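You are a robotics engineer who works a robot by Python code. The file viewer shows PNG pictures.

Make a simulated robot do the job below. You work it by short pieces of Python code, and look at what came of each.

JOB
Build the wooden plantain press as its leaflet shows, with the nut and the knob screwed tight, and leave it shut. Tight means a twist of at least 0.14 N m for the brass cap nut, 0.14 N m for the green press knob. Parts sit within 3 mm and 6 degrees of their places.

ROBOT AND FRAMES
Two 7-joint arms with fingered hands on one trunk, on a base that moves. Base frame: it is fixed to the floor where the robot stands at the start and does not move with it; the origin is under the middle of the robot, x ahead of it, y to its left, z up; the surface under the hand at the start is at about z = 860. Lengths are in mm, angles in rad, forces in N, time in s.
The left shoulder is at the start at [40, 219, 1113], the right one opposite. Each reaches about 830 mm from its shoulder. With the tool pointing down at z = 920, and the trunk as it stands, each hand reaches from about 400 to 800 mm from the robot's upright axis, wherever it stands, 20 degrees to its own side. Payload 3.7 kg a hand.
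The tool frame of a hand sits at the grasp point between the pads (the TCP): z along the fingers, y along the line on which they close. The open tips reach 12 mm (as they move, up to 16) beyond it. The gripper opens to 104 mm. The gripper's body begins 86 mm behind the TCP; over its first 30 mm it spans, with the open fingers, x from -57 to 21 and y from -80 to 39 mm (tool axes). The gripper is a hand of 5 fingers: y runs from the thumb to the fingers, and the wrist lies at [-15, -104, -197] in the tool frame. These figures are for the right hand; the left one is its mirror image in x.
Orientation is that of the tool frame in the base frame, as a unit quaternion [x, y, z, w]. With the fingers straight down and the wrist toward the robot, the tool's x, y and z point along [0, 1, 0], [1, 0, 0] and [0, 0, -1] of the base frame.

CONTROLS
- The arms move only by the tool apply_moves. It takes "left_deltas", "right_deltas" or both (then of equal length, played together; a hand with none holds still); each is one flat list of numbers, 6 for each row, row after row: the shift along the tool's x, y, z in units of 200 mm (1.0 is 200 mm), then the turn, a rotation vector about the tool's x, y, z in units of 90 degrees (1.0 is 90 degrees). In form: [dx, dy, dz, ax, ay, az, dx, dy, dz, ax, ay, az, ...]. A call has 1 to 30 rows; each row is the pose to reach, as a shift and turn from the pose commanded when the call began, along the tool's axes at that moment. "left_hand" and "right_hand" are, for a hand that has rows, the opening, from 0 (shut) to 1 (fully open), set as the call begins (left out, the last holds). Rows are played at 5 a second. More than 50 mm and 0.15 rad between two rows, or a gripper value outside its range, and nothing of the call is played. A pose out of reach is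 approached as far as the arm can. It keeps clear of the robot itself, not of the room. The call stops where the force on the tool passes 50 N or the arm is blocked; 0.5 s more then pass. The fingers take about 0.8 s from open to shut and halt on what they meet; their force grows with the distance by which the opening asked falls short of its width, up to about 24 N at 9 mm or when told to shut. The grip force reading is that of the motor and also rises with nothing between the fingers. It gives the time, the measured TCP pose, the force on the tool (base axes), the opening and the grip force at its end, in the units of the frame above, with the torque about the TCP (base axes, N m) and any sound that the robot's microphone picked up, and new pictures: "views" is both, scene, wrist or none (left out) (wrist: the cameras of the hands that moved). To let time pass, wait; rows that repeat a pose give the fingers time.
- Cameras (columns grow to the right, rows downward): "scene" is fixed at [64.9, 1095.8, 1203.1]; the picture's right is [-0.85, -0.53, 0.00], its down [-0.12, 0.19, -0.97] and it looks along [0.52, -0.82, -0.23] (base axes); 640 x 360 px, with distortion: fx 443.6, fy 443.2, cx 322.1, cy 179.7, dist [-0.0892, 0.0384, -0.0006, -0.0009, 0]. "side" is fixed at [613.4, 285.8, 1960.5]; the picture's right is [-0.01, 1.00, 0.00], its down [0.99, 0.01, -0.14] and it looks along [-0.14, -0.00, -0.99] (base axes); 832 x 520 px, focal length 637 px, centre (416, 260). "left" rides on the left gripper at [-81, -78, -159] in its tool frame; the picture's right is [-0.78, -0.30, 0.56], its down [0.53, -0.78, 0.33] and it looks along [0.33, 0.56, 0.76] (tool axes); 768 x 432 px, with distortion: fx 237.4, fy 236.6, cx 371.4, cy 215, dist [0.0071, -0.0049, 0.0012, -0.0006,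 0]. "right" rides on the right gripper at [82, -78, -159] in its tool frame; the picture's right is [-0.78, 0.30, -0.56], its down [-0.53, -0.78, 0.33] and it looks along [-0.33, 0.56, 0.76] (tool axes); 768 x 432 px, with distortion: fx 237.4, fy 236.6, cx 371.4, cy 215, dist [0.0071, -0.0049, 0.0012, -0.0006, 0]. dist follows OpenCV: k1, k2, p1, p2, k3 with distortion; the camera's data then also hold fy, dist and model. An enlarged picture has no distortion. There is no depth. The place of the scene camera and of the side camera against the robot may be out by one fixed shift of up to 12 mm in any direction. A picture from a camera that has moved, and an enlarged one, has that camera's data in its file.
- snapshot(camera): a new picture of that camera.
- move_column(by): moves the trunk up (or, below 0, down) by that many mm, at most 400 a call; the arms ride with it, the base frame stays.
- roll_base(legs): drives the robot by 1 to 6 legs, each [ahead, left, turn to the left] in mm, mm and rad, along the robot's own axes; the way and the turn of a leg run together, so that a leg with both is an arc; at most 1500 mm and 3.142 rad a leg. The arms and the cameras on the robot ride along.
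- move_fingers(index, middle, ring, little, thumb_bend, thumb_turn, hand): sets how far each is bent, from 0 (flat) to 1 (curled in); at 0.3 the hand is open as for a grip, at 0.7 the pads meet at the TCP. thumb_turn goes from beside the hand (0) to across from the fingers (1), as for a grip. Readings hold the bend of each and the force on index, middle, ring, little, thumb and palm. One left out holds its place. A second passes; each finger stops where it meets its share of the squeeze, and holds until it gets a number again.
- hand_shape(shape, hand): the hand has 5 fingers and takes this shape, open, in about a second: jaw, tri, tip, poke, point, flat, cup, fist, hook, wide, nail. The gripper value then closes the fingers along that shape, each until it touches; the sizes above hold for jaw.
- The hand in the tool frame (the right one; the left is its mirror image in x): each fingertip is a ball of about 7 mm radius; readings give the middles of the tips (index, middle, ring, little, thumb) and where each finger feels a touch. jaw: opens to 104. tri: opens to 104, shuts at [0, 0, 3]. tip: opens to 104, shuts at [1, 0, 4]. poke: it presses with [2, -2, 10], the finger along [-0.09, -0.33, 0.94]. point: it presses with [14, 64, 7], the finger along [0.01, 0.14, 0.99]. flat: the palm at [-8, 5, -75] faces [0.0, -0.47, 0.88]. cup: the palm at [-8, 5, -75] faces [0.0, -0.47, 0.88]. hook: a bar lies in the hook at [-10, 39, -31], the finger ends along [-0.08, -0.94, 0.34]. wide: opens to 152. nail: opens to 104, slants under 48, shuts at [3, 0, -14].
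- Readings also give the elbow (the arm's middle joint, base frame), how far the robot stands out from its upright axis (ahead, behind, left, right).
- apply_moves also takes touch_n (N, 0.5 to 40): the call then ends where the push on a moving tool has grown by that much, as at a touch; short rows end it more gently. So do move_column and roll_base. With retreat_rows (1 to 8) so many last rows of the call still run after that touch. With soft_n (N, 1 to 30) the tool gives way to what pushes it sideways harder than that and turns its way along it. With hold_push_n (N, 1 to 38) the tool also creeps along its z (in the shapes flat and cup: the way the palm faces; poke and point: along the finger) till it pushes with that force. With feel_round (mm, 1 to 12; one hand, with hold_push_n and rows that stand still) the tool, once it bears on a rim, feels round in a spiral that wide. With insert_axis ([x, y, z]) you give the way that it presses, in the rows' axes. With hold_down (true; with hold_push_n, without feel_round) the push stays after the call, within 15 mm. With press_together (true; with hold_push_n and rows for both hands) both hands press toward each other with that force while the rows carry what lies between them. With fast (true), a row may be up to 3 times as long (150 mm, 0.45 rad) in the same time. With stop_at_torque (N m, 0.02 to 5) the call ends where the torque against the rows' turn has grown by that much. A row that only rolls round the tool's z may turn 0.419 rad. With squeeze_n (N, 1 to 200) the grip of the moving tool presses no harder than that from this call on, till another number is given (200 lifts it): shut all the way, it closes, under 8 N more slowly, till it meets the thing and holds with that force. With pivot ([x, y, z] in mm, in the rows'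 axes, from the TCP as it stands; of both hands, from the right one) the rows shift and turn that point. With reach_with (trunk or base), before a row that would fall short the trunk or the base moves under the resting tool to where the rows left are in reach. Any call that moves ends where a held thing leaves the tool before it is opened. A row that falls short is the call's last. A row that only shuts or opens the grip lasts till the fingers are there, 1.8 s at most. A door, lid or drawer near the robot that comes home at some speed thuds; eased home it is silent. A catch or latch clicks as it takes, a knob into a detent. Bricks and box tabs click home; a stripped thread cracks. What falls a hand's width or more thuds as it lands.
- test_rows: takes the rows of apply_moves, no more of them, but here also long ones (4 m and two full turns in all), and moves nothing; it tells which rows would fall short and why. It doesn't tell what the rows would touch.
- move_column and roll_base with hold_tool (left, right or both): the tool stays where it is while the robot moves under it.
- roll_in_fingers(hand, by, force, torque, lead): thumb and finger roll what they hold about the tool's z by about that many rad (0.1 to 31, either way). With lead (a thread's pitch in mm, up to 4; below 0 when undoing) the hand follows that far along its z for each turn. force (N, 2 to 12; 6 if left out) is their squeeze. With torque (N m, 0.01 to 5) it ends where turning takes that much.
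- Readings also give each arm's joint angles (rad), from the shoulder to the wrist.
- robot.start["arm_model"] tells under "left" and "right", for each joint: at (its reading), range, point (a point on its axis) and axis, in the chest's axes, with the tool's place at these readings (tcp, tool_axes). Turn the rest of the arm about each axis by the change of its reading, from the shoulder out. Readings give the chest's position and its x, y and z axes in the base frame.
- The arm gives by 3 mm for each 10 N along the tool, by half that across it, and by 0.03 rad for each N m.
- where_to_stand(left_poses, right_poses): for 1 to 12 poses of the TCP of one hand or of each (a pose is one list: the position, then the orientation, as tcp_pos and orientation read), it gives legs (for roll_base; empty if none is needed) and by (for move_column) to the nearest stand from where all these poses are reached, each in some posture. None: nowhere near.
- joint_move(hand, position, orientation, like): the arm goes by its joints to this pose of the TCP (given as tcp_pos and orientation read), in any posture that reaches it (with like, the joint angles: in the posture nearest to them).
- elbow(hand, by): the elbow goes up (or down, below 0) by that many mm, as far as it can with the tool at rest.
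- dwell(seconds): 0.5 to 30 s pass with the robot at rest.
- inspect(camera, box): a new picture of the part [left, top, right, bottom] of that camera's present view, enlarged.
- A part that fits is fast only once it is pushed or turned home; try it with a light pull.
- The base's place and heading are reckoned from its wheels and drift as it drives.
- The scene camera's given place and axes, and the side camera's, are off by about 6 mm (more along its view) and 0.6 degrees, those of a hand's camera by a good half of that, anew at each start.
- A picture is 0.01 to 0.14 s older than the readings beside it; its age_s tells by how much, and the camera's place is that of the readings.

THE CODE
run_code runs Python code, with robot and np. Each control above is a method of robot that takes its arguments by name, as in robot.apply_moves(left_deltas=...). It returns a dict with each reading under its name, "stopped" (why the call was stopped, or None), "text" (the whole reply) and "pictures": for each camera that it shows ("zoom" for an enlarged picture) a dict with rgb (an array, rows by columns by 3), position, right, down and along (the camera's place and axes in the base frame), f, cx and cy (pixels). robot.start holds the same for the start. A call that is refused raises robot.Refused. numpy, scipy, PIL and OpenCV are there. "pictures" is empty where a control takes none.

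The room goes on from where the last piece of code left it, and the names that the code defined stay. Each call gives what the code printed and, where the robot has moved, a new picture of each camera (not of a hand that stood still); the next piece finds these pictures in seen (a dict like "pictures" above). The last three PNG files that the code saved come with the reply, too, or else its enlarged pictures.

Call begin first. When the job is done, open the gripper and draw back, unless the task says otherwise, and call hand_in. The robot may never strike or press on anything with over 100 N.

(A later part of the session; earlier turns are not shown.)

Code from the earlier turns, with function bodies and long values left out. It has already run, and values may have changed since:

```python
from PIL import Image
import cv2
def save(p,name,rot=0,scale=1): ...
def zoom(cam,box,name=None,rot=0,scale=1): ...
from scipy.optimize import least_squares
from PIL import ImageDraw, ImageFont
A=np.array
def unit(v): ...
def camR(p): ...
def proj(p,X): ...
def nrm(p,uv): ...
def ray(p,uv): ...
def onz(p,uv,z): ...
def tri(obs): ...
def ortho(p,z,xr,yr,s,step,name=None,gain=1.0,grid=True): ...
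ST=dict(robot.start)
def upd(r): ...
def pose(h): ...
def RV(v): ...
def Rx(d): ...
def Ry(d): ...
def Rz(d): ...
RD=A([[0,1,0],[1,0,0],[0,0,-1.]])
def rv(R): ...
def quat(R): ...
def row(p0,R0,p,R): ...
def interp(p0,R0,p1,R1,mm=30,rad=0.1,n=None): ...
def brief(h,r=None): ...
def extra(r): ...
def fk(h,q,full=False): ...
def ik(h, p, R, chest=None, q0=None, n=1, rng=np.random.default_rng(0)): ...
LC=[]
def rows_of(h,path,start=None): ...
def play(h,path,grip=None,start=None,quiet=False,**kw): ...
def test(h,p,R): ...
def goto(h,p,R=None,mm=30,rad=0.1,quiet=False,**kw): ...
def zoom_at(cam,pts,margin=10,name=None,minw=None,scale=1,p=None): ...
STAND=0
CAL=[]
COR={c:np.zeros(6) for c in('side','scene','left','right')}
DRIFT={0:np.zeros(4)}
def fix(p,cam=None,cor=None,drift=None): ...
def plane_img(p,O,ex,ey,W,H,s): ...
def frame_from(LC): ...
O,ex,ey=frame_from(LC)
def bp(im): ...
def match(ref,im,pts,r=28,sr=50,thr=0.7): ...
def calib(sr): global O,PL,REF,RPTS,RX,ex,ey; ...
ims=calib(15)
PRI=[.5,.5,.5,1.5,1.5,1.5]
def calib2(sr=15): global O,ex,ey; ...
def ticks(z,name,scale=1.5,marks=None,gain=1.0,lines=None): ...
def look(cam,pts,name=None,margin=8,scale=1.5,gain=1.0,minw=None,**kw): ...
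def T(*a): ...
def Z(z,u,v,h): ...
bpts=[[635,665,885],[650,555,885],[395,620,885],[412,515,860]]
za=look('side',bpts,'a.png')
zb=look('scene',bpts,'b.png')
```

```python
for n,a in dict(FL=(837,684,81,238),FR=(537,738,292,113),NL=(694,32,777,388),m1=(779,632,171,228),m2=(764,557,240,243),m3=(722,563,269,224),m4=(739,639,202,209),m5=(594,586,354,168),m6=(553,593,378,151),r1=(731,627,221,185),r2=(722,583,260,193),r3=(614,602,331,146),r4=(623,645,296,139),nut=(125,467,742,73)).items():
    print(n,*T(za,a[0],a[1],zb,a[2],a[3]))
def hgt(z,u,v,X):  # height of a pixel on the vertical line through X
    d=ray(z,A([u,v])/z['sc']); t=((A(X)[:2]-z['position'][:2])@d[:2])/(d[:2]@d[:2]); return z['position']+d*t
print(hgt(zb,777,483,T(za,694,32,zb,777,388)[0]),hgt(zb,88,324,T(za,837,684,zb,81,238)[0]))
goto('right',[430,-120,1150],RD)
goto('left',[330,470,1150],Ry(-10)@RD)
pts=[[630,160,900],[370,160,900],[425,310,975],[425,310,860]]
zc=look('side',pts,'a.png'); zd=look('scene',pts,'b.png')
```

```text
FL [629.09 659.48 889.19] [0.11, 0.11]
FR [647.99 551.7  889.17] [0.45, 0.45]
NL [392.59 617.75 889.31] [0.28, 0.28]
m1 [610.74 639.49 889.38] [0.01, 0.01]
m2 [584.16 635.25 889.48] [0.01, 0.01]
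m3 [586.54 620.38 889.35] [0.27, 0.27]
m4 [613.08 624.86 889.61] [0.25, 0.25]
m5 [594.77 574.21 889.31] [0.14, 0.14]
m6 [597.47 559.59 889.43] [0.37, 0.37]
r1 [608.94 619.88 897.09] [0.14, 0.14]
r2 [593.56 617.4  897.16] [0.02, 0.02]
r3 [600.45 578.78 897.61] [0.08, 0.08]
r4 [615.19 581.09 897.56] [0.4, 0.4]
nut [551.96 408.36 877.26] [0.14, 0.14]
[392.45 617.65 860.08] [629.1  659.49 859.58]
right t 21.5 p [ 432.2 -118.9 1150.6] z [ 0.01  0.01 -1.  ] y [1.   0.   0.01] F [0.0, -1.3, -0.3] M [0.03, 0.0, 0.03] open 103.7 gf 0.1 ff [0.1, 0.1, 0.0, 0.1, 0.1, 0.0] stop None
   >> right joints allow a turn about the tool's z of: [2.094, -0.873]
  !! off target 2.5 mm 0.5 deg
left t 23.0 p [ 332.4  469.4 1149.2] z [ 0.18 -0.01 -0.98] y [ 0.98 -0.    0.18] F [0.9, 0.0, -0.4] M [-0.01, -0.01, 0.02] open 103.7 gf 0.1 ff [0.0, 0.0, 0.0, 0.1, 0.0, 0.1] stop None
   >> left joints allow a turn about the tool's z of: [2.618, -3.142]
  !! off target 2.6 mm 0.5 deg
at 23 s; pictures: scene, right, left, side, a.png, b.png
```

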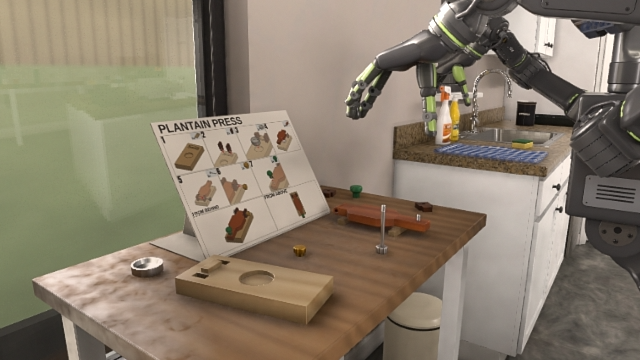

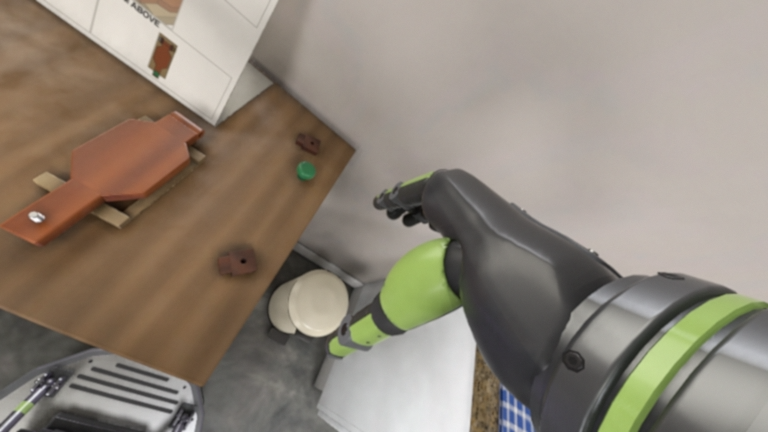

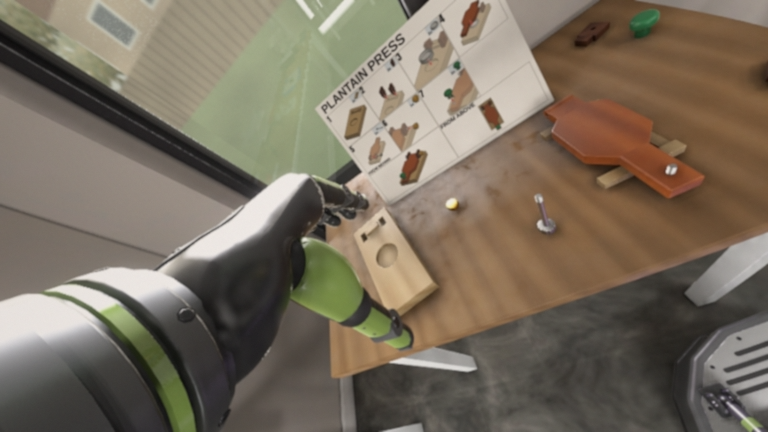

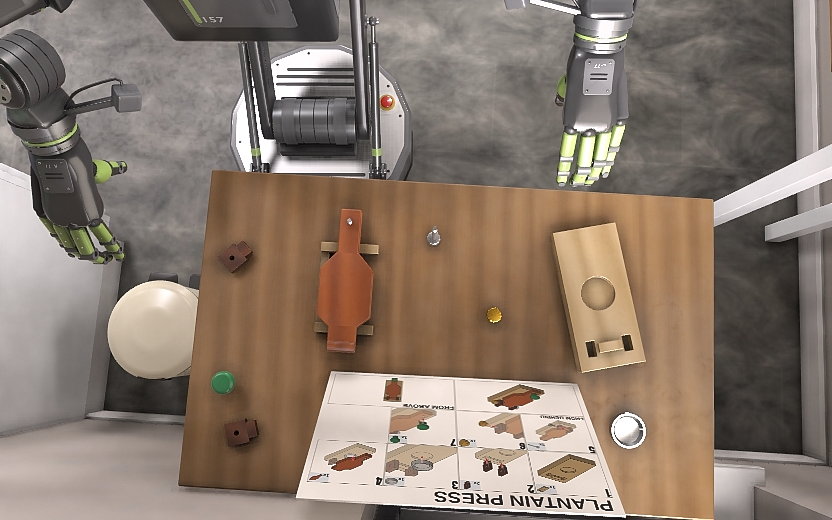

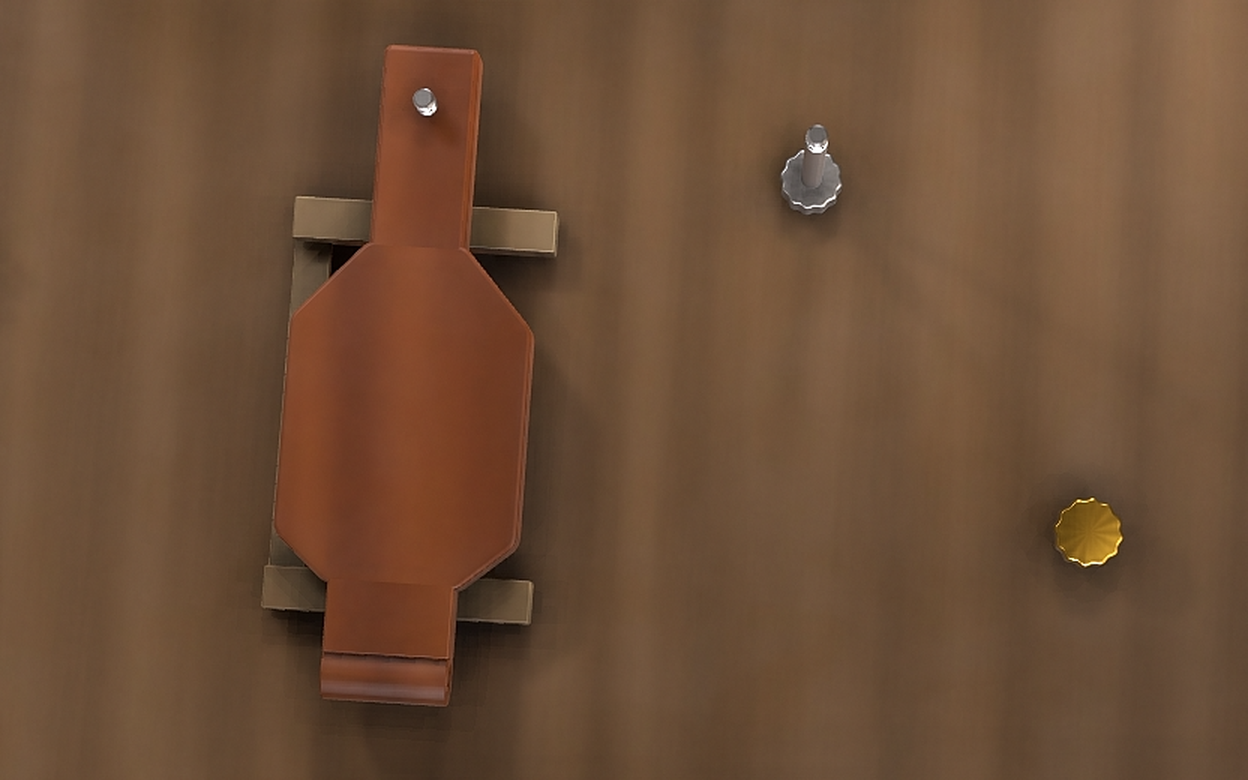

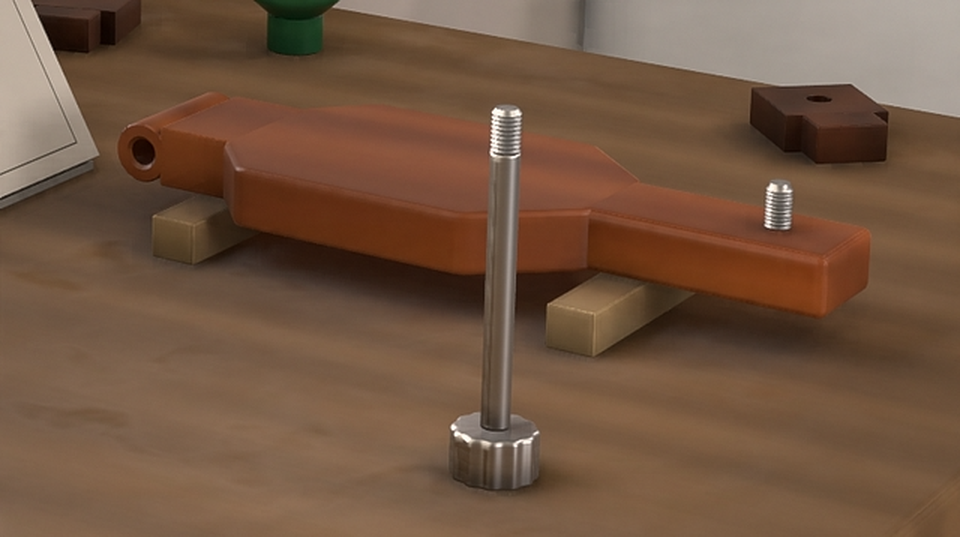

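```python
for n,a in dict(tip=(817,134,506,108),head=(812,181,494,428),stud=(424,98,779,182),studb=(427,108,778,227),hL=(477,50,825,257),hR=(388,46,869,229),neck=(464,249,590,210),w1=(530,334,457,212),w2=(515,543,235,169),k=(449,658,163,128),hole=(450,681,143,151),rack=(556,212,594,316),rack2=(532,582,191,223)).items():
    print(n,*T(zc,a[0],a[1],zd,a[2],a[3]))
X=T(zc,812,181,zd,494,428)[0]; print(hgt(zd,494,474,X), 'mm/px',np.linalg.norm(X-zd['position'])/zd['f']/1.5)
ze=look('side',[[460,-25,878]],'a.png',gain=1.6); zf=look('scene',[[460,-25,878],[750,-10,878]],'b.png',gain=1.6); zg=look('side',[[750,-10,878],[670,-40,890]],'c.png',gain=1.6)
```

```text
tip [418.   304.51 961.94] [0.46, 0.46]
head [418.61 304.77 872.66] [0.2, 0.2]
stud [394.21 160.19 907.4 ] [0.2, 0.2]
studb [394.56 159.58 893.06] [0.4, 0.4]
hL [372.82 178.26 893.18] [0.16, 0.16]
hR [371.23 144.63 892.61] [0.15, 0.15]
neck [448.21 174.37 892.85] [0.22, 0.22]
w1 [480.3  199.51 893.38] [0.06, 0.06]
w2 [558.27 195.25 892.45] [0.63, 0.63]
k [599.55 171.22 892.98] [0.29, 0.29]
hole [607.64 170.68 883.63] [0.56, 0.56]
rack [431.23 207.47 872.43] [0.25, 0.25]
rack2 [571.52 200.17 873.59] [0.22, 0.22]
[418.01 304.51 859.57] mm/px 0.2731901295864507
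at 23 s; pictures: a.png, b.png, c.png
```

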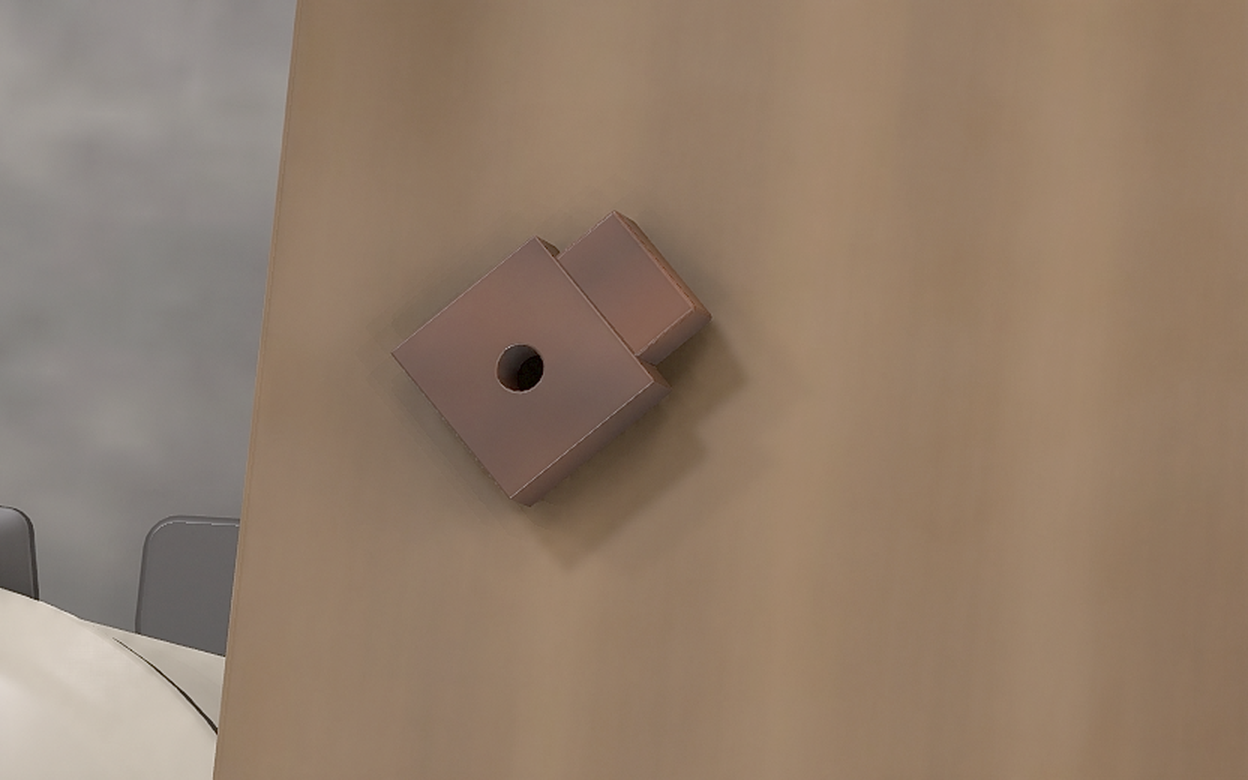

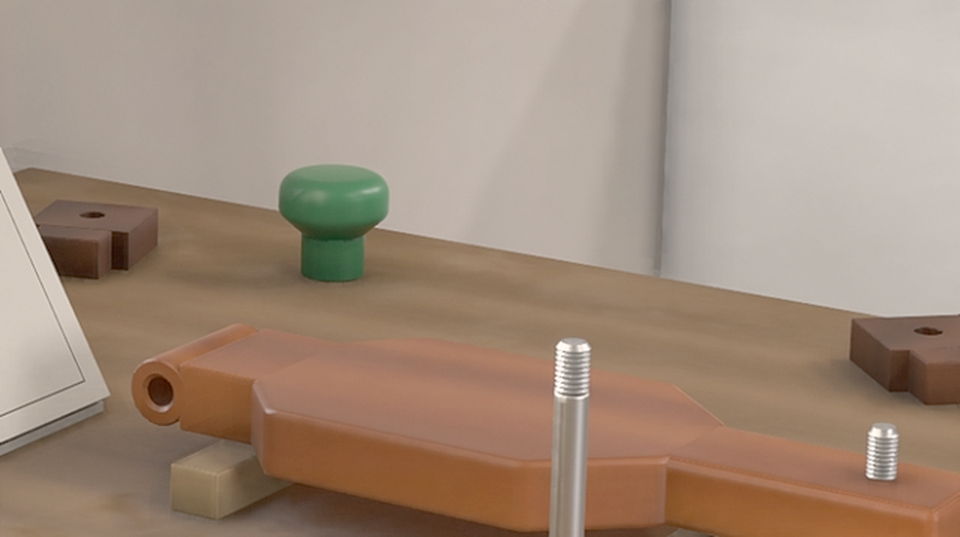

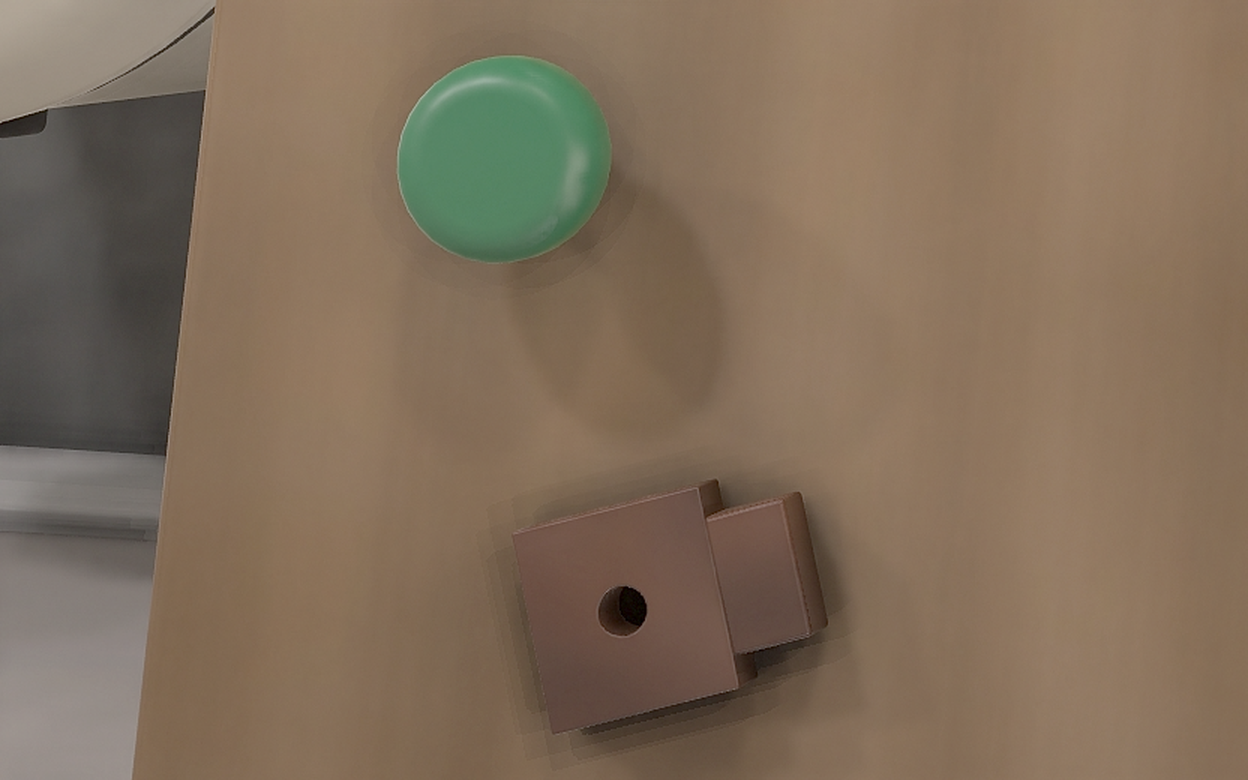

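```python
print(T(ze,520,368,zf,928,331),T(zg,623,611,zf,92,215),T(zg,494,162,zf,334,172), T(ze,652,379,zf,891,350))
X=T(ze,652,379,zf,891,350)[0]; print(hgt(zf,891,391,X))
for z,pp in((ze,[(391,354),(537,236),(652,379),(510,498),(520,368),(612,212),(694,310)]),(zg,[(513,535),(699,488),(738,688),(552,734),(623,611),(781,501),(809,636)])):
    P=A([Z(z,u,v,875.8) for u,v in pp]); print(P)
    c=P[:4].mean(0); u=unit(P[0]+P[3]-P[1]-P[2]); w=np.cross([0,0,1],u); print('c',c,'u',u,np.degrees(np.arctan2(u[1],u[0])),'\n',np.c_[(P-c)@u,(P-c)@w])
print('knob d',110*np.linalg.norm(A([665,-40,885])-zf['position'])/zf['f']/1.5, 'hole',47*1110/ze['f']/1.5)
zh=look('side',[[745,630,875]],'a.png'); zi=look('scene',[[745,630,868]],'b.png'); zj=look('scene',[[552,408,868]],'c.png')
```

```text
(array([454.64, -47.14, 873.11]), [0.13, 0.13]) (array([751.35, -26.89, 872.92]), [0.09, 0.09]) (array([667.48, -48.07, 895.49]), [0.06, 0.06]) (array([456.96, -21.31, 872.96]), [0.41, 0.41])
[456.67 -21.41 859.65]
[[452.23 -71.56 875.8 ]
 [428.96 -44.22 875.8 ]
 [456.98 -20.72 875.8 ]
 [480.28 -47.25 875.8 ]
 [454.9  -46.41 875.8 ]
 [424.19 -29.82 875.8 ]
 [443.43 -13.1  875.8 ]]
c [454.61 -45.94 875.8 ] u [ 0.65 -0.76  0.  ] -49.1574304645972 
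 [[ 17.83 -18.56]
 [-18.07 -18.28]
 [-17.53  18.28]
 [ 17.78  18.56]
 [  0.55  -0.09]
 [-32.09 -12.48]
 [-32.15  13.01]]
[[737.15 -47.31 875.8 ]
 [728.46 -12.85 875.8 ]
 [764.79  -4.11 875.8 ]
 [773.23 -38.43 875.8 ]
 [750.91 -26.14 875.8 ]
 [730.78   2.61 875.8 ]
 [755.32   8.77 875.8 ]]
c [750.91 -25.67 875.8 ] u [ 0.24 -0.97  0.  ] -76.01316026177594 
 [[ 17.67 -18.58]
 [-17.87 -18.68]
 [-17.57  18.68]
 [ 17.77  18.58]
 [  0.45  -0.11]
 [-32.31 -12.7 ]
 [-32.36  12.61]]
knob d 37.6300272187709 hole 9.128608923884515
at 23 s; pictures: a.png, b.png, c.png
```

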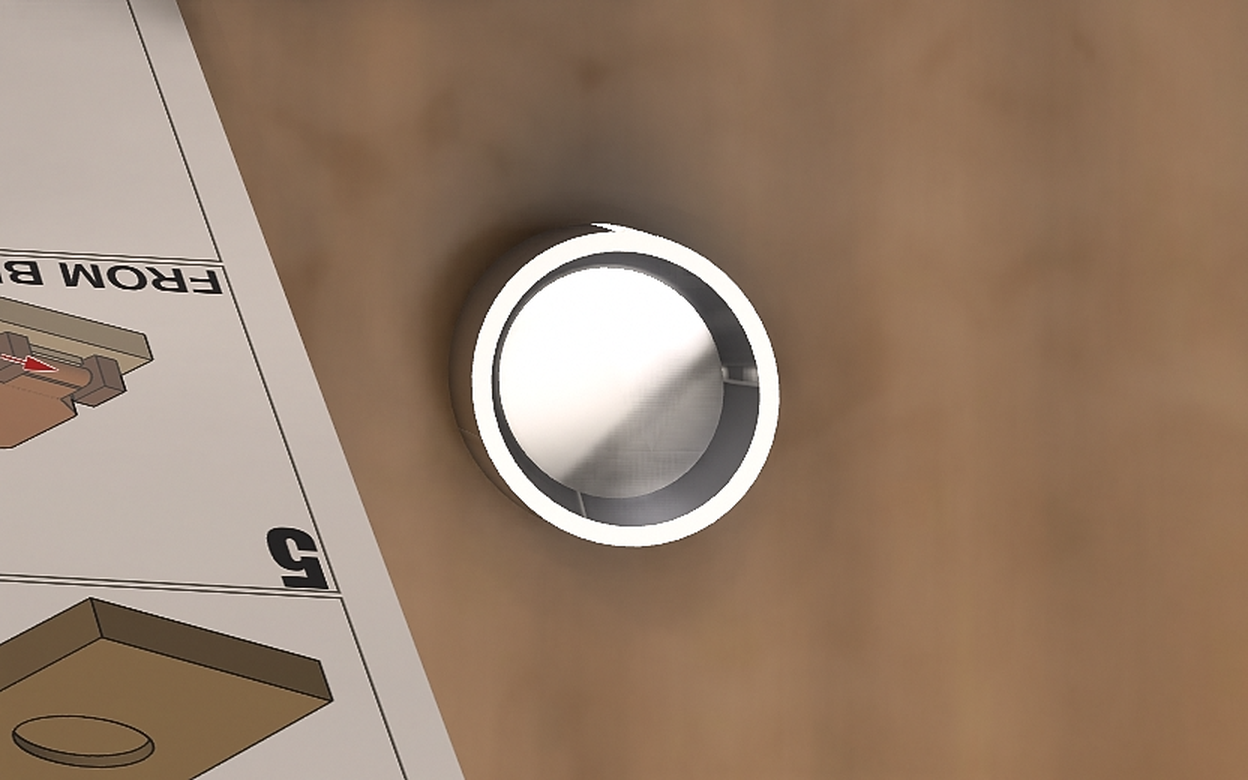

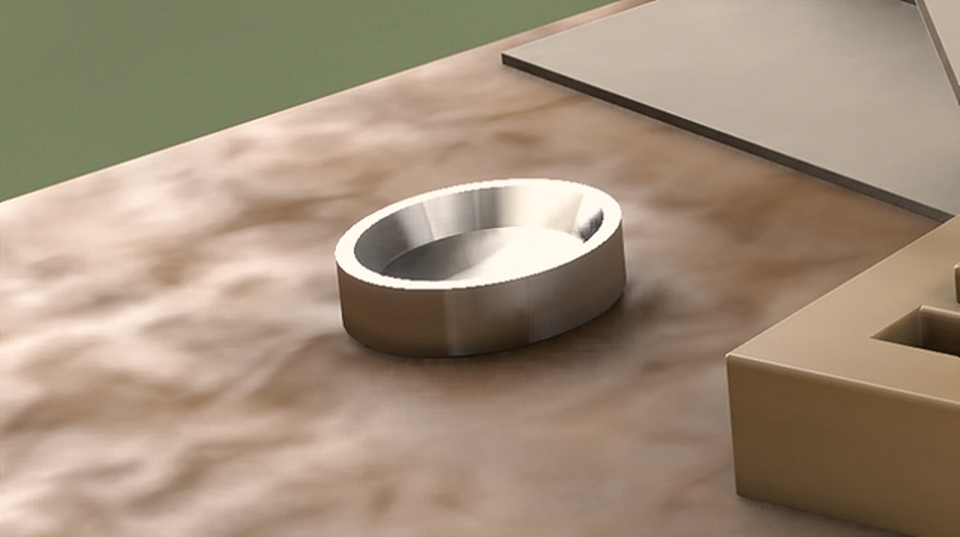

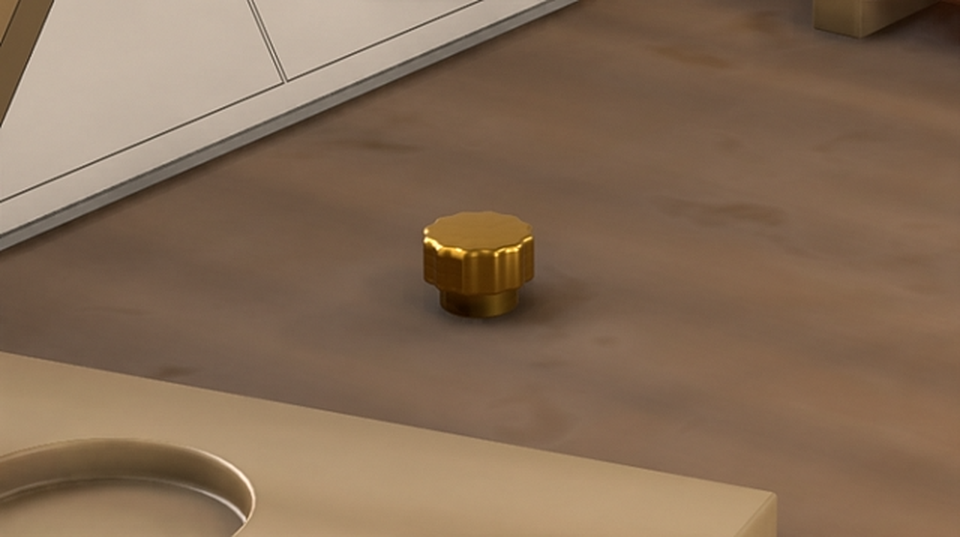

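```python
print(T(zh,625,388,zi,479,234), T(zc,1089,532,zj,479,231))
print([Z(zh,u,v,873.6) for u,v in[(472,380),(779,395),(620,231),(632,547)]])
print([Z(za,u,v,889.4) for u,v in[(532,364),(694,366),(612,283),(614,447)]])
def shape(h,s): r=upd(robot.hand_shape(shape=s,hand=h)); extra(r); return r
def grip(h,g,n=4,quiet=True,**kw):
    r=upd(robot.apply_moves(**{h+'_deltas':[0.]*6*n,h+'_hand':float(g)},**kw))
    if not quiet or r['stopped']: brief(h); extra(r)
    return r
def fing(h): print(ST[h+'_shape'],ST[h+'_opening'],ST[h+'_bend'],ST[h+'_fingertips'])
goto('left',[430,520,1060],Rz(-50)@Ry(-10)@RD)
ims=[]
for s in('jaw','tri','tip','nail'):
    shape('left',s); fing('left')
    for g in(0.5,0.36,0.24,0.08):
        grip('left',g); fing('left')
        if g==0.24:
            p,R=pose('left'); z=look('scene',[p+R@[0,-20,-40]],minw=200); z2=look('left',[p+R@[0,0,-10]],minw=300)
            ims.append(np.hstack([z['rgb'],cv2.resize(z2['rgb'],z['rgb'].shape[1::-1])]))
Image.fromarray(np.vstack(ims[:2])).save('a.png'); Image.fromarray(np.vstack(ims[2:])).save('b.png')
```

```text
(array([744.94, 630.49, 874.95]), [0.13, 0.13]) (array([552.24, 408.11, 877.  ]), [0.04, 0.04])
[array([743.66, 602.34, 873.6 ]), array([746.19, 659.49, 873.6 ]), array([716.38, 631.11, 873.6 ]), array([773.8 , 630.89, 873.6 ])]
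[array([515.13, 554.51, 889.4 ]), array([515.68, 612.98, 889.4 ]), array([485.6 , 584.46, 889.4 ]), array([544.99, 583.03, 889.4 ])]
left t 25.6 p [ 431.5  519.9 1060.6] z [ 0.11 -0.13 -0.99] y [ 0.64 -0.75  0.17] F [0.0, 0.0, -0.1] M [0.04, 0.04, 0.01] open 103.7 gf 0.0 ff [0.1, 0.0, 0.1, 0.0, 0.1, 0.0] stop None
   >> left joints allow a turn about the tool's z of: [0.698, -0.349]
jaw 103.7 [0.3, 0.3, 0.3, 0.3, 0.3, 0.97] [[-6.6, 58.1, 3.0], [11.7, 59.0, 3.9], [27.5, 59.3, -0.7], [43.1, 56.8, -18.9], [-0.5, -58.3, 1.8]]
jaw 51.8 [0.5, 0.5, 0.5, 0.5, 0.5, 1.0] [[-5.4, 32.5, 4.3], [11.4, 34.5, 3.6], [27.5, 34.0, 0.6], [42.1, 35.6, -12.0], [-0.5, -34.5, 3.1]]
jaw 38.8 [0.56, 0.55, 0.56, 0.56, 0.55, 1.0] [[-5.5, 25.7, 4.4], [11.1, 26.3, 4.1], [27.5, 26.4, 0.3], [42.2, 28.8, -12.5], [0.5, -26.8, 3.0]]
jaw 26.2 [0.61, 0.6, 0.6, 0.6, 0.6, 1.0] [[-6.1, 19.0, 4.6], [11.2, 20.4, 2.9], [27.1, 19.2, -0.1], [41.8, 22.4, -12.0], [-0.5, -20.1, 3.4]]
jaw 9.1 [0.67, 0.67, 0.67, 0.67, 0.67, 1.0] [[-5.5, 11.2, 4.1], [11.7, 10.0, 4.0], [27.2, 11.6, 0.4], [43.5, 13.8, -11.6], [-0.6, -12.2, 2.7]]
tri 101.4 [0.31, 0.32, 0.93, 0.94, 0.31, 0.98] [[-8.7, 58.0, 3.0], [8.9, 56.2, 5.8], [24.6, -7.7, -51.7], [36.5, -9.0, -58.6], [-0.2, -58.7, 1.5]]
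tri 51.1 [0.5, 0.5, 0.95, 0.96, 0.5, 1.0] [[-8.8, 33.0, 3.9], [8.9, 32.7, 4.2], [24.5, -6.8, -54.9], [37.1, -8.1, -61.9], [-0.4, -33.0, 3.3]]
tri 36.3 [0.56, 0.56, 0.95, 0.96, 0.57, 1.0] [[-9.1, 25.6, 4.0], [9.2, 25.7, 3.4], [24.5, -6.8, -54.9], [36.2, -7.6, -62.1], [-0.8, -26.1, 3.0]]
tri 24.2 [0.6, 0.6, 0.95, 0.96, 0.61, 1.0] [[-9.4, 20.2, 4.5], [9.6, 19.9, 4.2], [24.5, -6.8, -54.9], [36.8, -7.8, -61.3], [-0.3, -20.2, 3.1]]
tri 6.3 [0.67, 0.67, 0.95, 0.96, 0.68, 1.0] [[-8.2, 11.8, 3.8], [8.9, 10.5, 4.1], [24.8, -6.4, -56.1], [36.0, -7.7, -61.6], [0.2, -12.6, 2.4]]
tip 97.2 [0.31, 0.92, 0.95, 0.96, 0.34, 0.98] [[-0.3, 56.3, 4.0], [9.1, -4.0, -46.3], [24.8, -6.4, -56.1], [36.0, -7.7, -61.6], [0.4, -57.1, 2.4]]
tip 50.3 [0.5, 0.93, 0.95, 0.96, 0.51, 1.0] [[0.1, 33.6, 3.6], [9.1, -3.9, -47.1], [25.3, -6.9, -54.9], [36.8, -8.7, -62.2], [0.2, -33.5, 3.3]]
tip 39.6 [0.56, 0.93, 0.95, 0.96, 0.55, 1.0] [[-0.3, 25.8, 2.6], [9.1, -3.9, -47.1], [25.3, -6.9, -54.9], [36.1, -8.5, -61.8], [0.0, -25.9, 2.7]]
tip 22.8 [0.59, 0.93, 0.95, 0.96, 0.61, 1.0] [[-0.2, 19.6, 3.8], [9.1, -3.9, -47.1], [25.3, -6.9, -54.9], [36.1, -8.5, -61.8], [-0.3, -19.8, 3.2]]
tip 7.4 [0.67, 0.93, 0.95, 0.96, 0.67, 1.0] [[-1.6, 11.6, 3.3], [9.1, -3.9, -47.1], [25.3, -6.9, -54.9], [36.1, -8.5, -61.8], [-0.7, -12.4, 3.5]]
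nail 91.7 [0.31, 0.93, 0.95, 0.96, 0.34, 0.98] [[-0.2, 57.7, 2.2], [9.1, -3.9, -47.1], [25.3, -6.9, -54.9], [36.1, -8.5, -61.8], [0.3, -58.8, 2.1]]
nail 52.4 [0.57, 0.93, 0.95, 0.96, 0.38, 1.0] [[-0.9, 32.7, -10.8], [9.1, -3.9, -47.1], [25.3, -6.9, -54.9], [37.2, -7.6, -61.8], [-0.2, -34.3, -12.0]]
nail 37.0 [0.67, 0.93, 0.95, 0.96, 0.45, 1.0] [[-2.2, 25.3, -13.8], [9.1, -3.9, -47.1], [25.3, -7.4, -55.5], [36.7, -8.0, -61.9], [-1.1, -25.7, -14.6]]
nail 25.6 [0.71, 0.93, 0.95, 0.96, 0.5, 1.0] [[-2.6, 19.2, -13.7], [9.1, -3.9, -47.1], [25.3, -6.6, -54.9], [37.2, -7.5, -62.4], [-1.8, -20.2, -14.3]]
nail 8.9 [0.74, 0.93, 0.95, 0.96, 0.5, 1.0] [[-3.8, 11.0, -14.1], [9.1, -3.9, -47.1], [25.3, -6.6, -54.9], [37.2, -7.5, -62.4], [-2.3, -12.0, -14.7]]
at 56 s; pictures: scene, left, side, a.png, b.png
```

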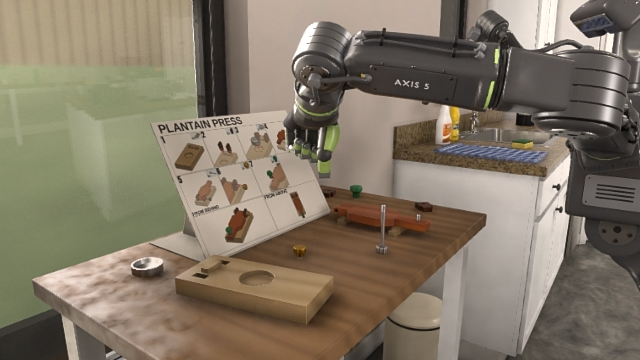

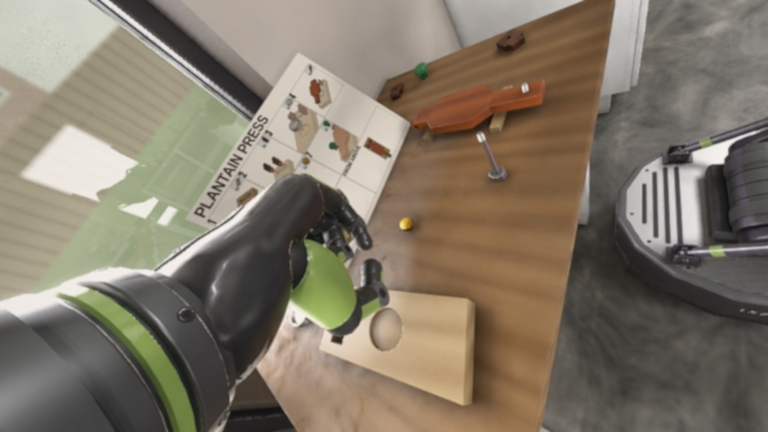

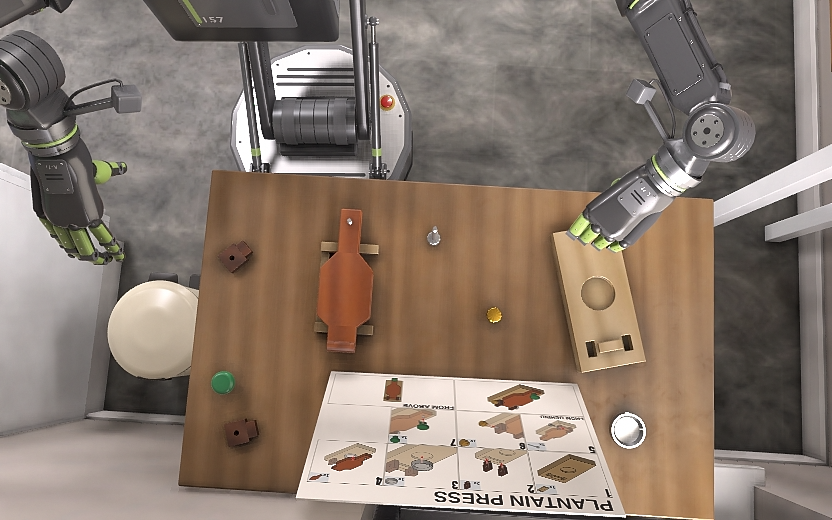

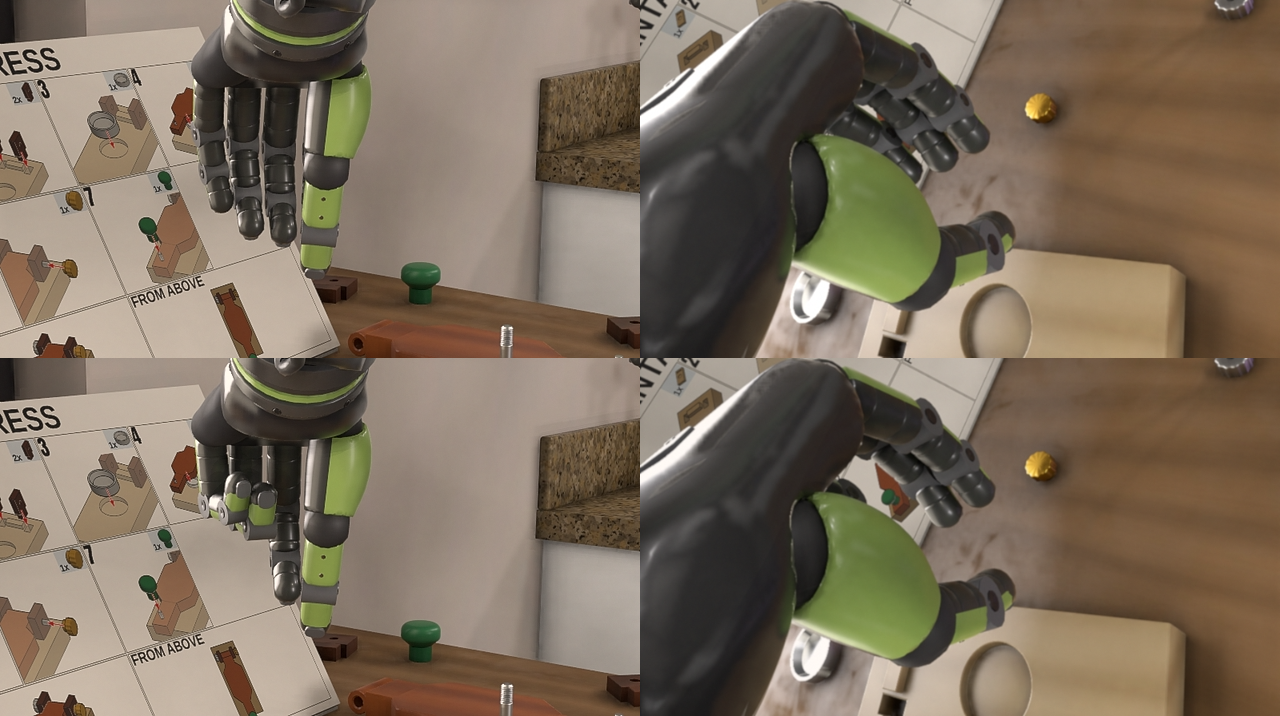

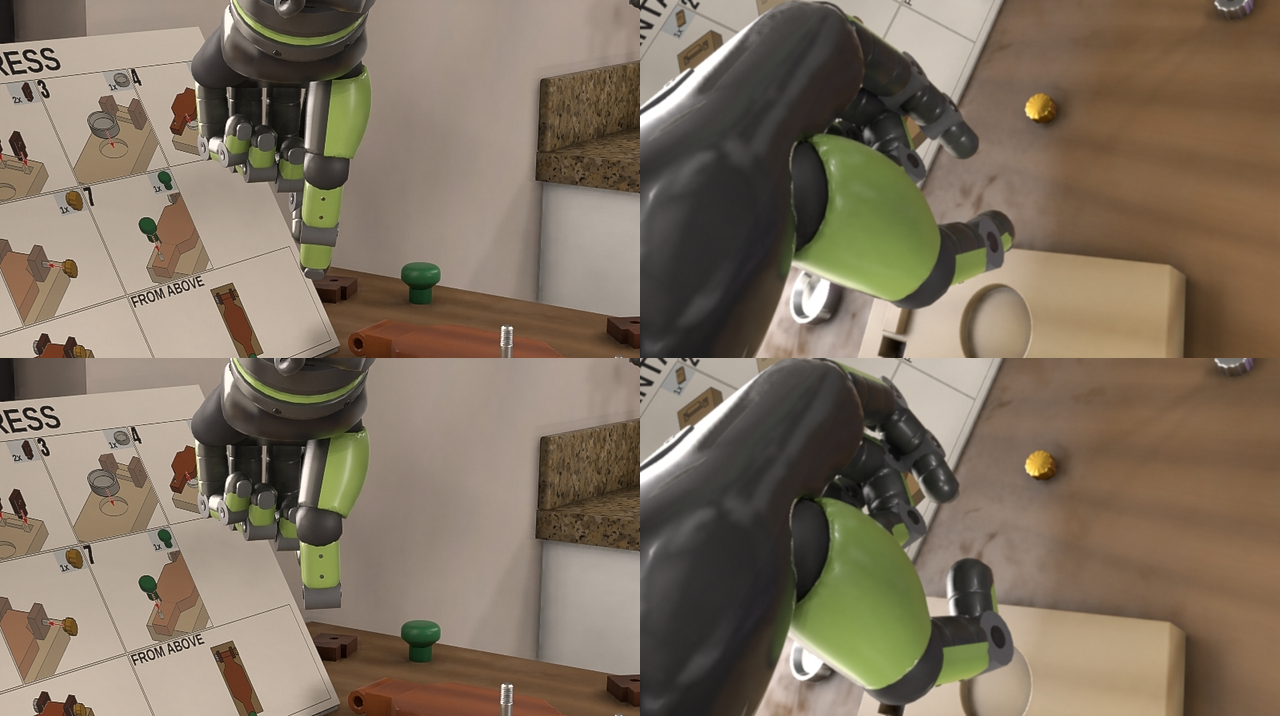

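```python
def TR(yaw,lean=0,pitch=0):
    # lean>0: the hand leans to the left of its heading (wrist moves left); pitch>0: fingers point ahead
    return Rz(yaw)@Rx(-lean)@Ry(-pitch)@RD
def best(h,p,R,stand,z=1112,n=12):
    o=[s for s in ik(h,p,R,chest=[stand[0],stand[1],z,stand[2] if len(stand)>2 else 0],n=n) if s[0]<0.01]
    if not o: return 'none'
    s=max(o,key=lambda s:min(s[3],.5)+(s[2][2]>950)*.5)
    return 'margin %.2f q %s elbow %s'%(s[3],s[1],s[2].round())
for stand in[(60,150),(60,250)]:
    print(stand)
    for n,h,p,R in[('A','right',[455,-47,871],TR(41)),('B','right',[751,-27,871],TR(14)),('knob','right',[667,-48,888],TR(0)),('stage','right',[450,440,871],TR(-30)),('stage0','right',[450,440,871],TR(0)),
      ('pick','left',[450,440,871],TR(-30,-50)),('pick0','left',[450,440,871],TR(0,-50)),('mR','left',[609,569,910],TR(10,40)),('mL','left',[599,630,910],TR(10,40)),('cup','left',[745,630,871],TR(0)),
      ('lev','left',[505,152,885],TR(-93)),('levp','left',[500,580,910],TR(-80)),('lev','right',[505,152,885],TR(87)),('levp','right',[500,580,910],TR(100))]:
        print(' ',n,h,best(h,p,R,stand))
```

```text
(60, 150)
  A right margin 0.25 q [ 2.01  1.17 -2.25  2.27 -1.94  0.66 -2.62] elbow [ 229. -358. 1159.]
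  B right margin 0.87 q [ 1.5   0.47 -1.58  0.99  1.32 -0.88  0.37] elbow [ 391. -196. 1090.]
  knob right margin 0.75 q [ 1.55  0.72 -1.62  1.55 -2.11  1.1  -2.16] elbow [ 351. -265. 1105.]
  stage right none
  stage0 right none
  pick left none
  pick0 left margin 0.01 q [ 1.65  0.74 -2.1   2.34  0.61 -2.    1.31] elbow [ 344.  569. 1123.]
  mR left margin 0.81 q [ 0.52  0.95 -0.05  1.34  1.47 -1.2   0.24] elbow [209. 626. 964.]
  mL left margin 0.62 q [ 1.1   1.31 -1.15  1.13  2.24 -0.89 -0.1 ] elbow [ 191.  669. 1077.]
  cup left margin 0.23 q [1.56 0.37 2.14 0.27 1.46 0.91 2.37] elbow [ 389.  496. 1101.]
  lev left margin 0.48 q [ 0.98  0.35 -0.83  1.66  1.37 -1.53 -0.58] elbow [359. 461. 955.]
  levp left margin 0.58 q [ 1.64  1.3  -1.69  1.31 -0.9   1.43  1.69] elbow [ 204.  667. 1119.]
  lev right margin 0.33 q [ 1.98  0.38 -2.23  1.7  -0.69  0.51  2.33] elbow [ 380. -174. 1220.]
  levp right none
(60, 250)
  A right margin 0.38 q [ 0.21  1.31 -0.21  2.14  1.43 -1.07 -0.12] elbow [ 136. -277. 1031.]
  B right margin 0.89 q [ 1.26  0.56 -1.01  0.92  1.11 -1.06  0.02] elbow [ 367. -125. 1037.]
  knob right margin 0.59 q [ 1.53  0.91 -1.6   1.5  -2.    0.99 -2.41] elbow [ 309. -210. 1104.]
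  stage right none
  stage0 right margin 0.12 q [ 1.51 -0.28 -1.66  1.53  0.89 -1.66  1.81] elbow [ 397.  137. 1092.]
  pick left margin 0.03 q [ 1.78  0.5  -2.28  2.48 -2.69  1.82 -1.85] elbow [ 382.  604. 1159.]
  pick0 left margin 0.23 q [ 1.94  0.16 -2.33  2.19  1.12 -1.78  1.73] elbow [ 399.  502. 1214.]
  mR left margin 0.87 q [ 0.53  1.02 -0.31  1.64  1.39 -0.99  0.6 ] elbow [203. 734. 975.]
  mL left margin 0.70 q [ 1.58  1.36 -1.79  1.52  2.16 -0.57  0.21] elbow [ 186.  773. 1110.]
  cup left margin 0.82 q [ 1.15  0.59 -0.66  0.86  0.85 -1.14  0.02] elbow [ 352.  635. 1017.]
  lev left margin 0.38 q [ 1.62  0.24 -1.73  1.49 -1.2   0.84  2.62] elbow [ 412.  523. 1124.]
  levp left margin 0.68 q [ 1.31  1.25 -1.26  1.6  -1.08  1.33  2.03] elbow [ 214.  762. 1089.]
  lev right margin 0.60 q [ 1.79  0.76 -1.96  1.77  2.14 -0.79 -0.79] elbow [ 339. -176. 1157.]
  levp right none
at 56 s; pictures: none, as the robot has not moved
```

```python
for z in(1112,1220):
  for stand in[(40,300),(40,450),(40,600),(40,750)]:
    print(z,stand)
    for n,h,p,R in[('mR','right',[609,569,910],TR(10,50)),('mL','right',[599,630,910],TR(10,50))]:
        print(' ',n,h,best(h,p,R,stand,z,n=8))
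  for stand in[(0,0),(40,150),(40,300)]:
    print(z,stand)
    for n,h,p,R in[('A','right',[455,-47,871],TR(41,-40)),('B','right',[751,-27,871],TR(14,-40)),('pick0','left',[480,440,871],TR(0,-50)),('pick30','left',[480,440,871],TR(-30,-50))]:
        print(' ',n,h,best(h,p,R,stand,z,n=8))
```

```text
1112 (40, 300)
  mR right none
  mL right none
1112 (40, 450)
  mR right none
  mL right none
1112 (40, 600)
  mR right margin 0.29 q [ 1.72 -0.11 -2.    1.28 -2.23  1.66 -2.17] elbow [ 391.  431. 1150.]
  mL right margin 0.15 q [ 1.41 -0.24 -1.57  1.07  0.43 -1.86  0.7 ] elbow [ 379.  473. 1064.]
1112 (40, 750)
  mR right margin 0.40 q [ 1.76  0.34 -2.03  1.68 -2.38  1.61 -2.17] elbow [ 380.  439. 1161.]
  mL right margin 0.34 q [ 1.76  0.17 -2.02  1.59 -2.3   1.66 -2.12] elbow [ 391.  493. 1162.]
1112 (0, 0)
  A right margin 0.60 q [ 1.51  0.78 -1.81  1.67  2.26 -0.59 -0.05] elbow [ 278. -430. 1092.]
  B right none
  pick0 left margin 0.49 q [ 1.39  1.17 -1.71  2.01  0.34 -1.52  0.73] elbow [ 178.  502. 1085.]
  pick30 left margin 0.40 q [ 0.34  1.4  -0.61  2.12  0.29 -0.94  0.24] elbow [  76.  528. 1057.]
1112 (40, 150)
  A right margin 0.79 q [ 0.64  1.01 -0.63  1.73  1.91 -1.2  -0.1 ] elbow [ 199. -333.  978.]
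  B right none
  pick0 left margin 0.14 q [ 0.32  0.24 -0.43  2.17 -0.62 -1.87 -0.23] elbow [194. 436. 825.]
  pick30 left margin 0.12 q [ 0.95  1.11 -1.34  2.39  0.12 -1.52  0.47] elbow [ 212.  642. 1026.]
1112 (40, 300)
  A right margin 0.55 q [ 0.62  1.15 -0.55  1.36  2.12 -1.46 -0.49] elbow [ 174. -207. 1009.]
  B right none
  pick0 left margin 0.01 q [ 1.66  0.21 -2.01  1.92  0.91 -2.    1.4 ] elbow [ 393.  564. 1132.]
  pick30 left margin 0.05 q [ 0.96  0.52 -1.36  2.25  0.   -1.96  0.43] elbow [315. 658. 953.]
1220 (40, 300)
  mR right none
  mL right none
1220 (40, 450)
  mR right none
  mL right none
1220 (40, 600)
  mR right margin 0.24 q [ 1.48 -0.16 -2.09  1.13 -2.37  1.57 -2.09] elbow [ 388.  447. 1184.]
  mL right margin 0.11 q [ 1.07 -0.29 -1.41  0.89 -0.   -1.72  0.64] elbow [ 342.  490. 1080.]
1220 (40, 750)
  mR right margin 0.33 q [ 1.55  0.28 -2.12  1.54 -2.53  1.53 -2.04] elbow [ 389.  458. 1202.]
  mL right margin 0.42 q [ 1.54  0.11 -2.12  1.45 -2.45  1.58 -2.01] elbow [ 396.  512. 1201.]
1220 (0, 0)
  A right margin 0.89 q [ 0.59  0.5  -0.69  1.49  1.47 -1.12 -0.05] elbow [ 211. -362.  993.]
  B right none
  pick0 left margin 0.63 q [ 0.21  0.72 -0.41  1.82 -0.24 -1.38  0.2 ] elbow [109. 420. 987.]
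  pick30 left margin 0.59 q [-0.09  0.89 -0.16  1.92  0.07 -0.82 -0.15] elbow [  40.  462. 1019.]
1220 (40, 150)
  A right margin 0.61 q [ 1.33  1.04 -1.92  1.55 -0.52  0.7   2.39] elbow [ 248. -336. 1170.]
  B right none
  pick0 left margin 0.14 q [ 0.59  0.68 -1.13  1.97 -0.2  -1.87  0.61] elbow [ 230.  553. 1012.]
  pick30 left margin 0.34 q [ 1.37  0.93 -2.2   2.17 -0.08 -1.42  1.01] elbow [ 276.  612. 1170.]
1220 (40, 300)
  A right margin 0.70 q [ 0.83  1.13 -1.17  1.17 -0.76  1.23  2.3 ] elbow [ 196. -201. 1123.]
  B right none
  pick0 left margin 0.13 q [ 1.45  0.13 -2.17  1.74  0.76 -1.88  1.5 ] elbow [ 393.  542. 1173.]
  pick30 left margin 0.33 q [ 0.55  0.49 -1.24  2.05 -0.36 -1.67  0.34] elbow [235. 649. 978.]
at 56 s; pictures: none, as the robot has not moved
```

```python
shape('left','jaw')
goto('left',[330,520,1150],TR(0,0,10))
print(test('left',[250,620,1150],TR(70,0,10)))
goto('left',[250,620,1150],TR(70,0,10))
p1=robot.snapshot(camera='left')['pictures']['left']; save(p1,'a.png')
print(test('left',[150,650,1150],TR(110,0,10)))
```

```text
left t 59.6 p [ 328.5  520.7 1150.5] z [ 0.18 -0.   -0.98] y [0.98 0.   0.18] F [0.5, 0.1, -0.3] M [-0.01, -0.01, 0.01] open 96.2 gf 0.0 ff [0.0, 0.1, 0.0, 0.0, 0.0, 0.0] stop None
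   >> left joints allow a turn about the tool's z of: [1.92, -0.873]
left hand would fall short: row 10 (row 10: joint 1, 6 at its end (1 is at the shoulder); short by 12.0 mm and 0.122 rad; another posture of the arm reaches the last pose; with reach_with the robot looks for a place from which the rows are in reach)
left fingertips at the last pose, as now bent (base frame): [[276.0, 671.0, 1157.0], [261.0, 679.0, 1158.0], [245.0, 685.0, 1162.0], [229.0, 684.0, 1179.0], [231.0, 565.0, 1140.0]]
left t 62.6 p [ 258.7  609.1 1150.9] z [ 0.09  0.15 -0.98] y [0.47 0.87 0.17] F [-0.7, -0.3, -0.8] M [0.04, -0.01, 0.02] open 96.2 gf 0.0 ff [0.0, 0.0, 0.1, 0.0, 0.0, 0.0] stop None
   >> left hand out of reach, approached as far as the arm can: row 12 (row 12: joint 1, 6 at its end (1 is at the shoulder); short by 5.0 mm and 0.052 rad) | left joints allow a turn about the tool's z of: [1.571, 0.0]
  !! off target 14.0 mm 8.4 deg
left hand would fall short: row 1, 2, 3, 4, 5, 6, 7, 8, 9, 10 (row 1: joint 1, 6 at its end (1 is at the shoulder); short by 6.0 mm and 0.052 rad; another posture of the arm reaches the last pose; with reach_with the robot looks for a place from which the rows are in reach)
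left fingertips at the last pose, as now bent (base frame): [[138.0, 705.0, 1158.0], [121.0, 701.0, 1157.0], [105.0, 695.0, 1161.0], [93.0, 684.0, 1179.0], [172.0, 595.0, 1139.0]]
at 63 s; pictures: scene, left, side, a.png
```

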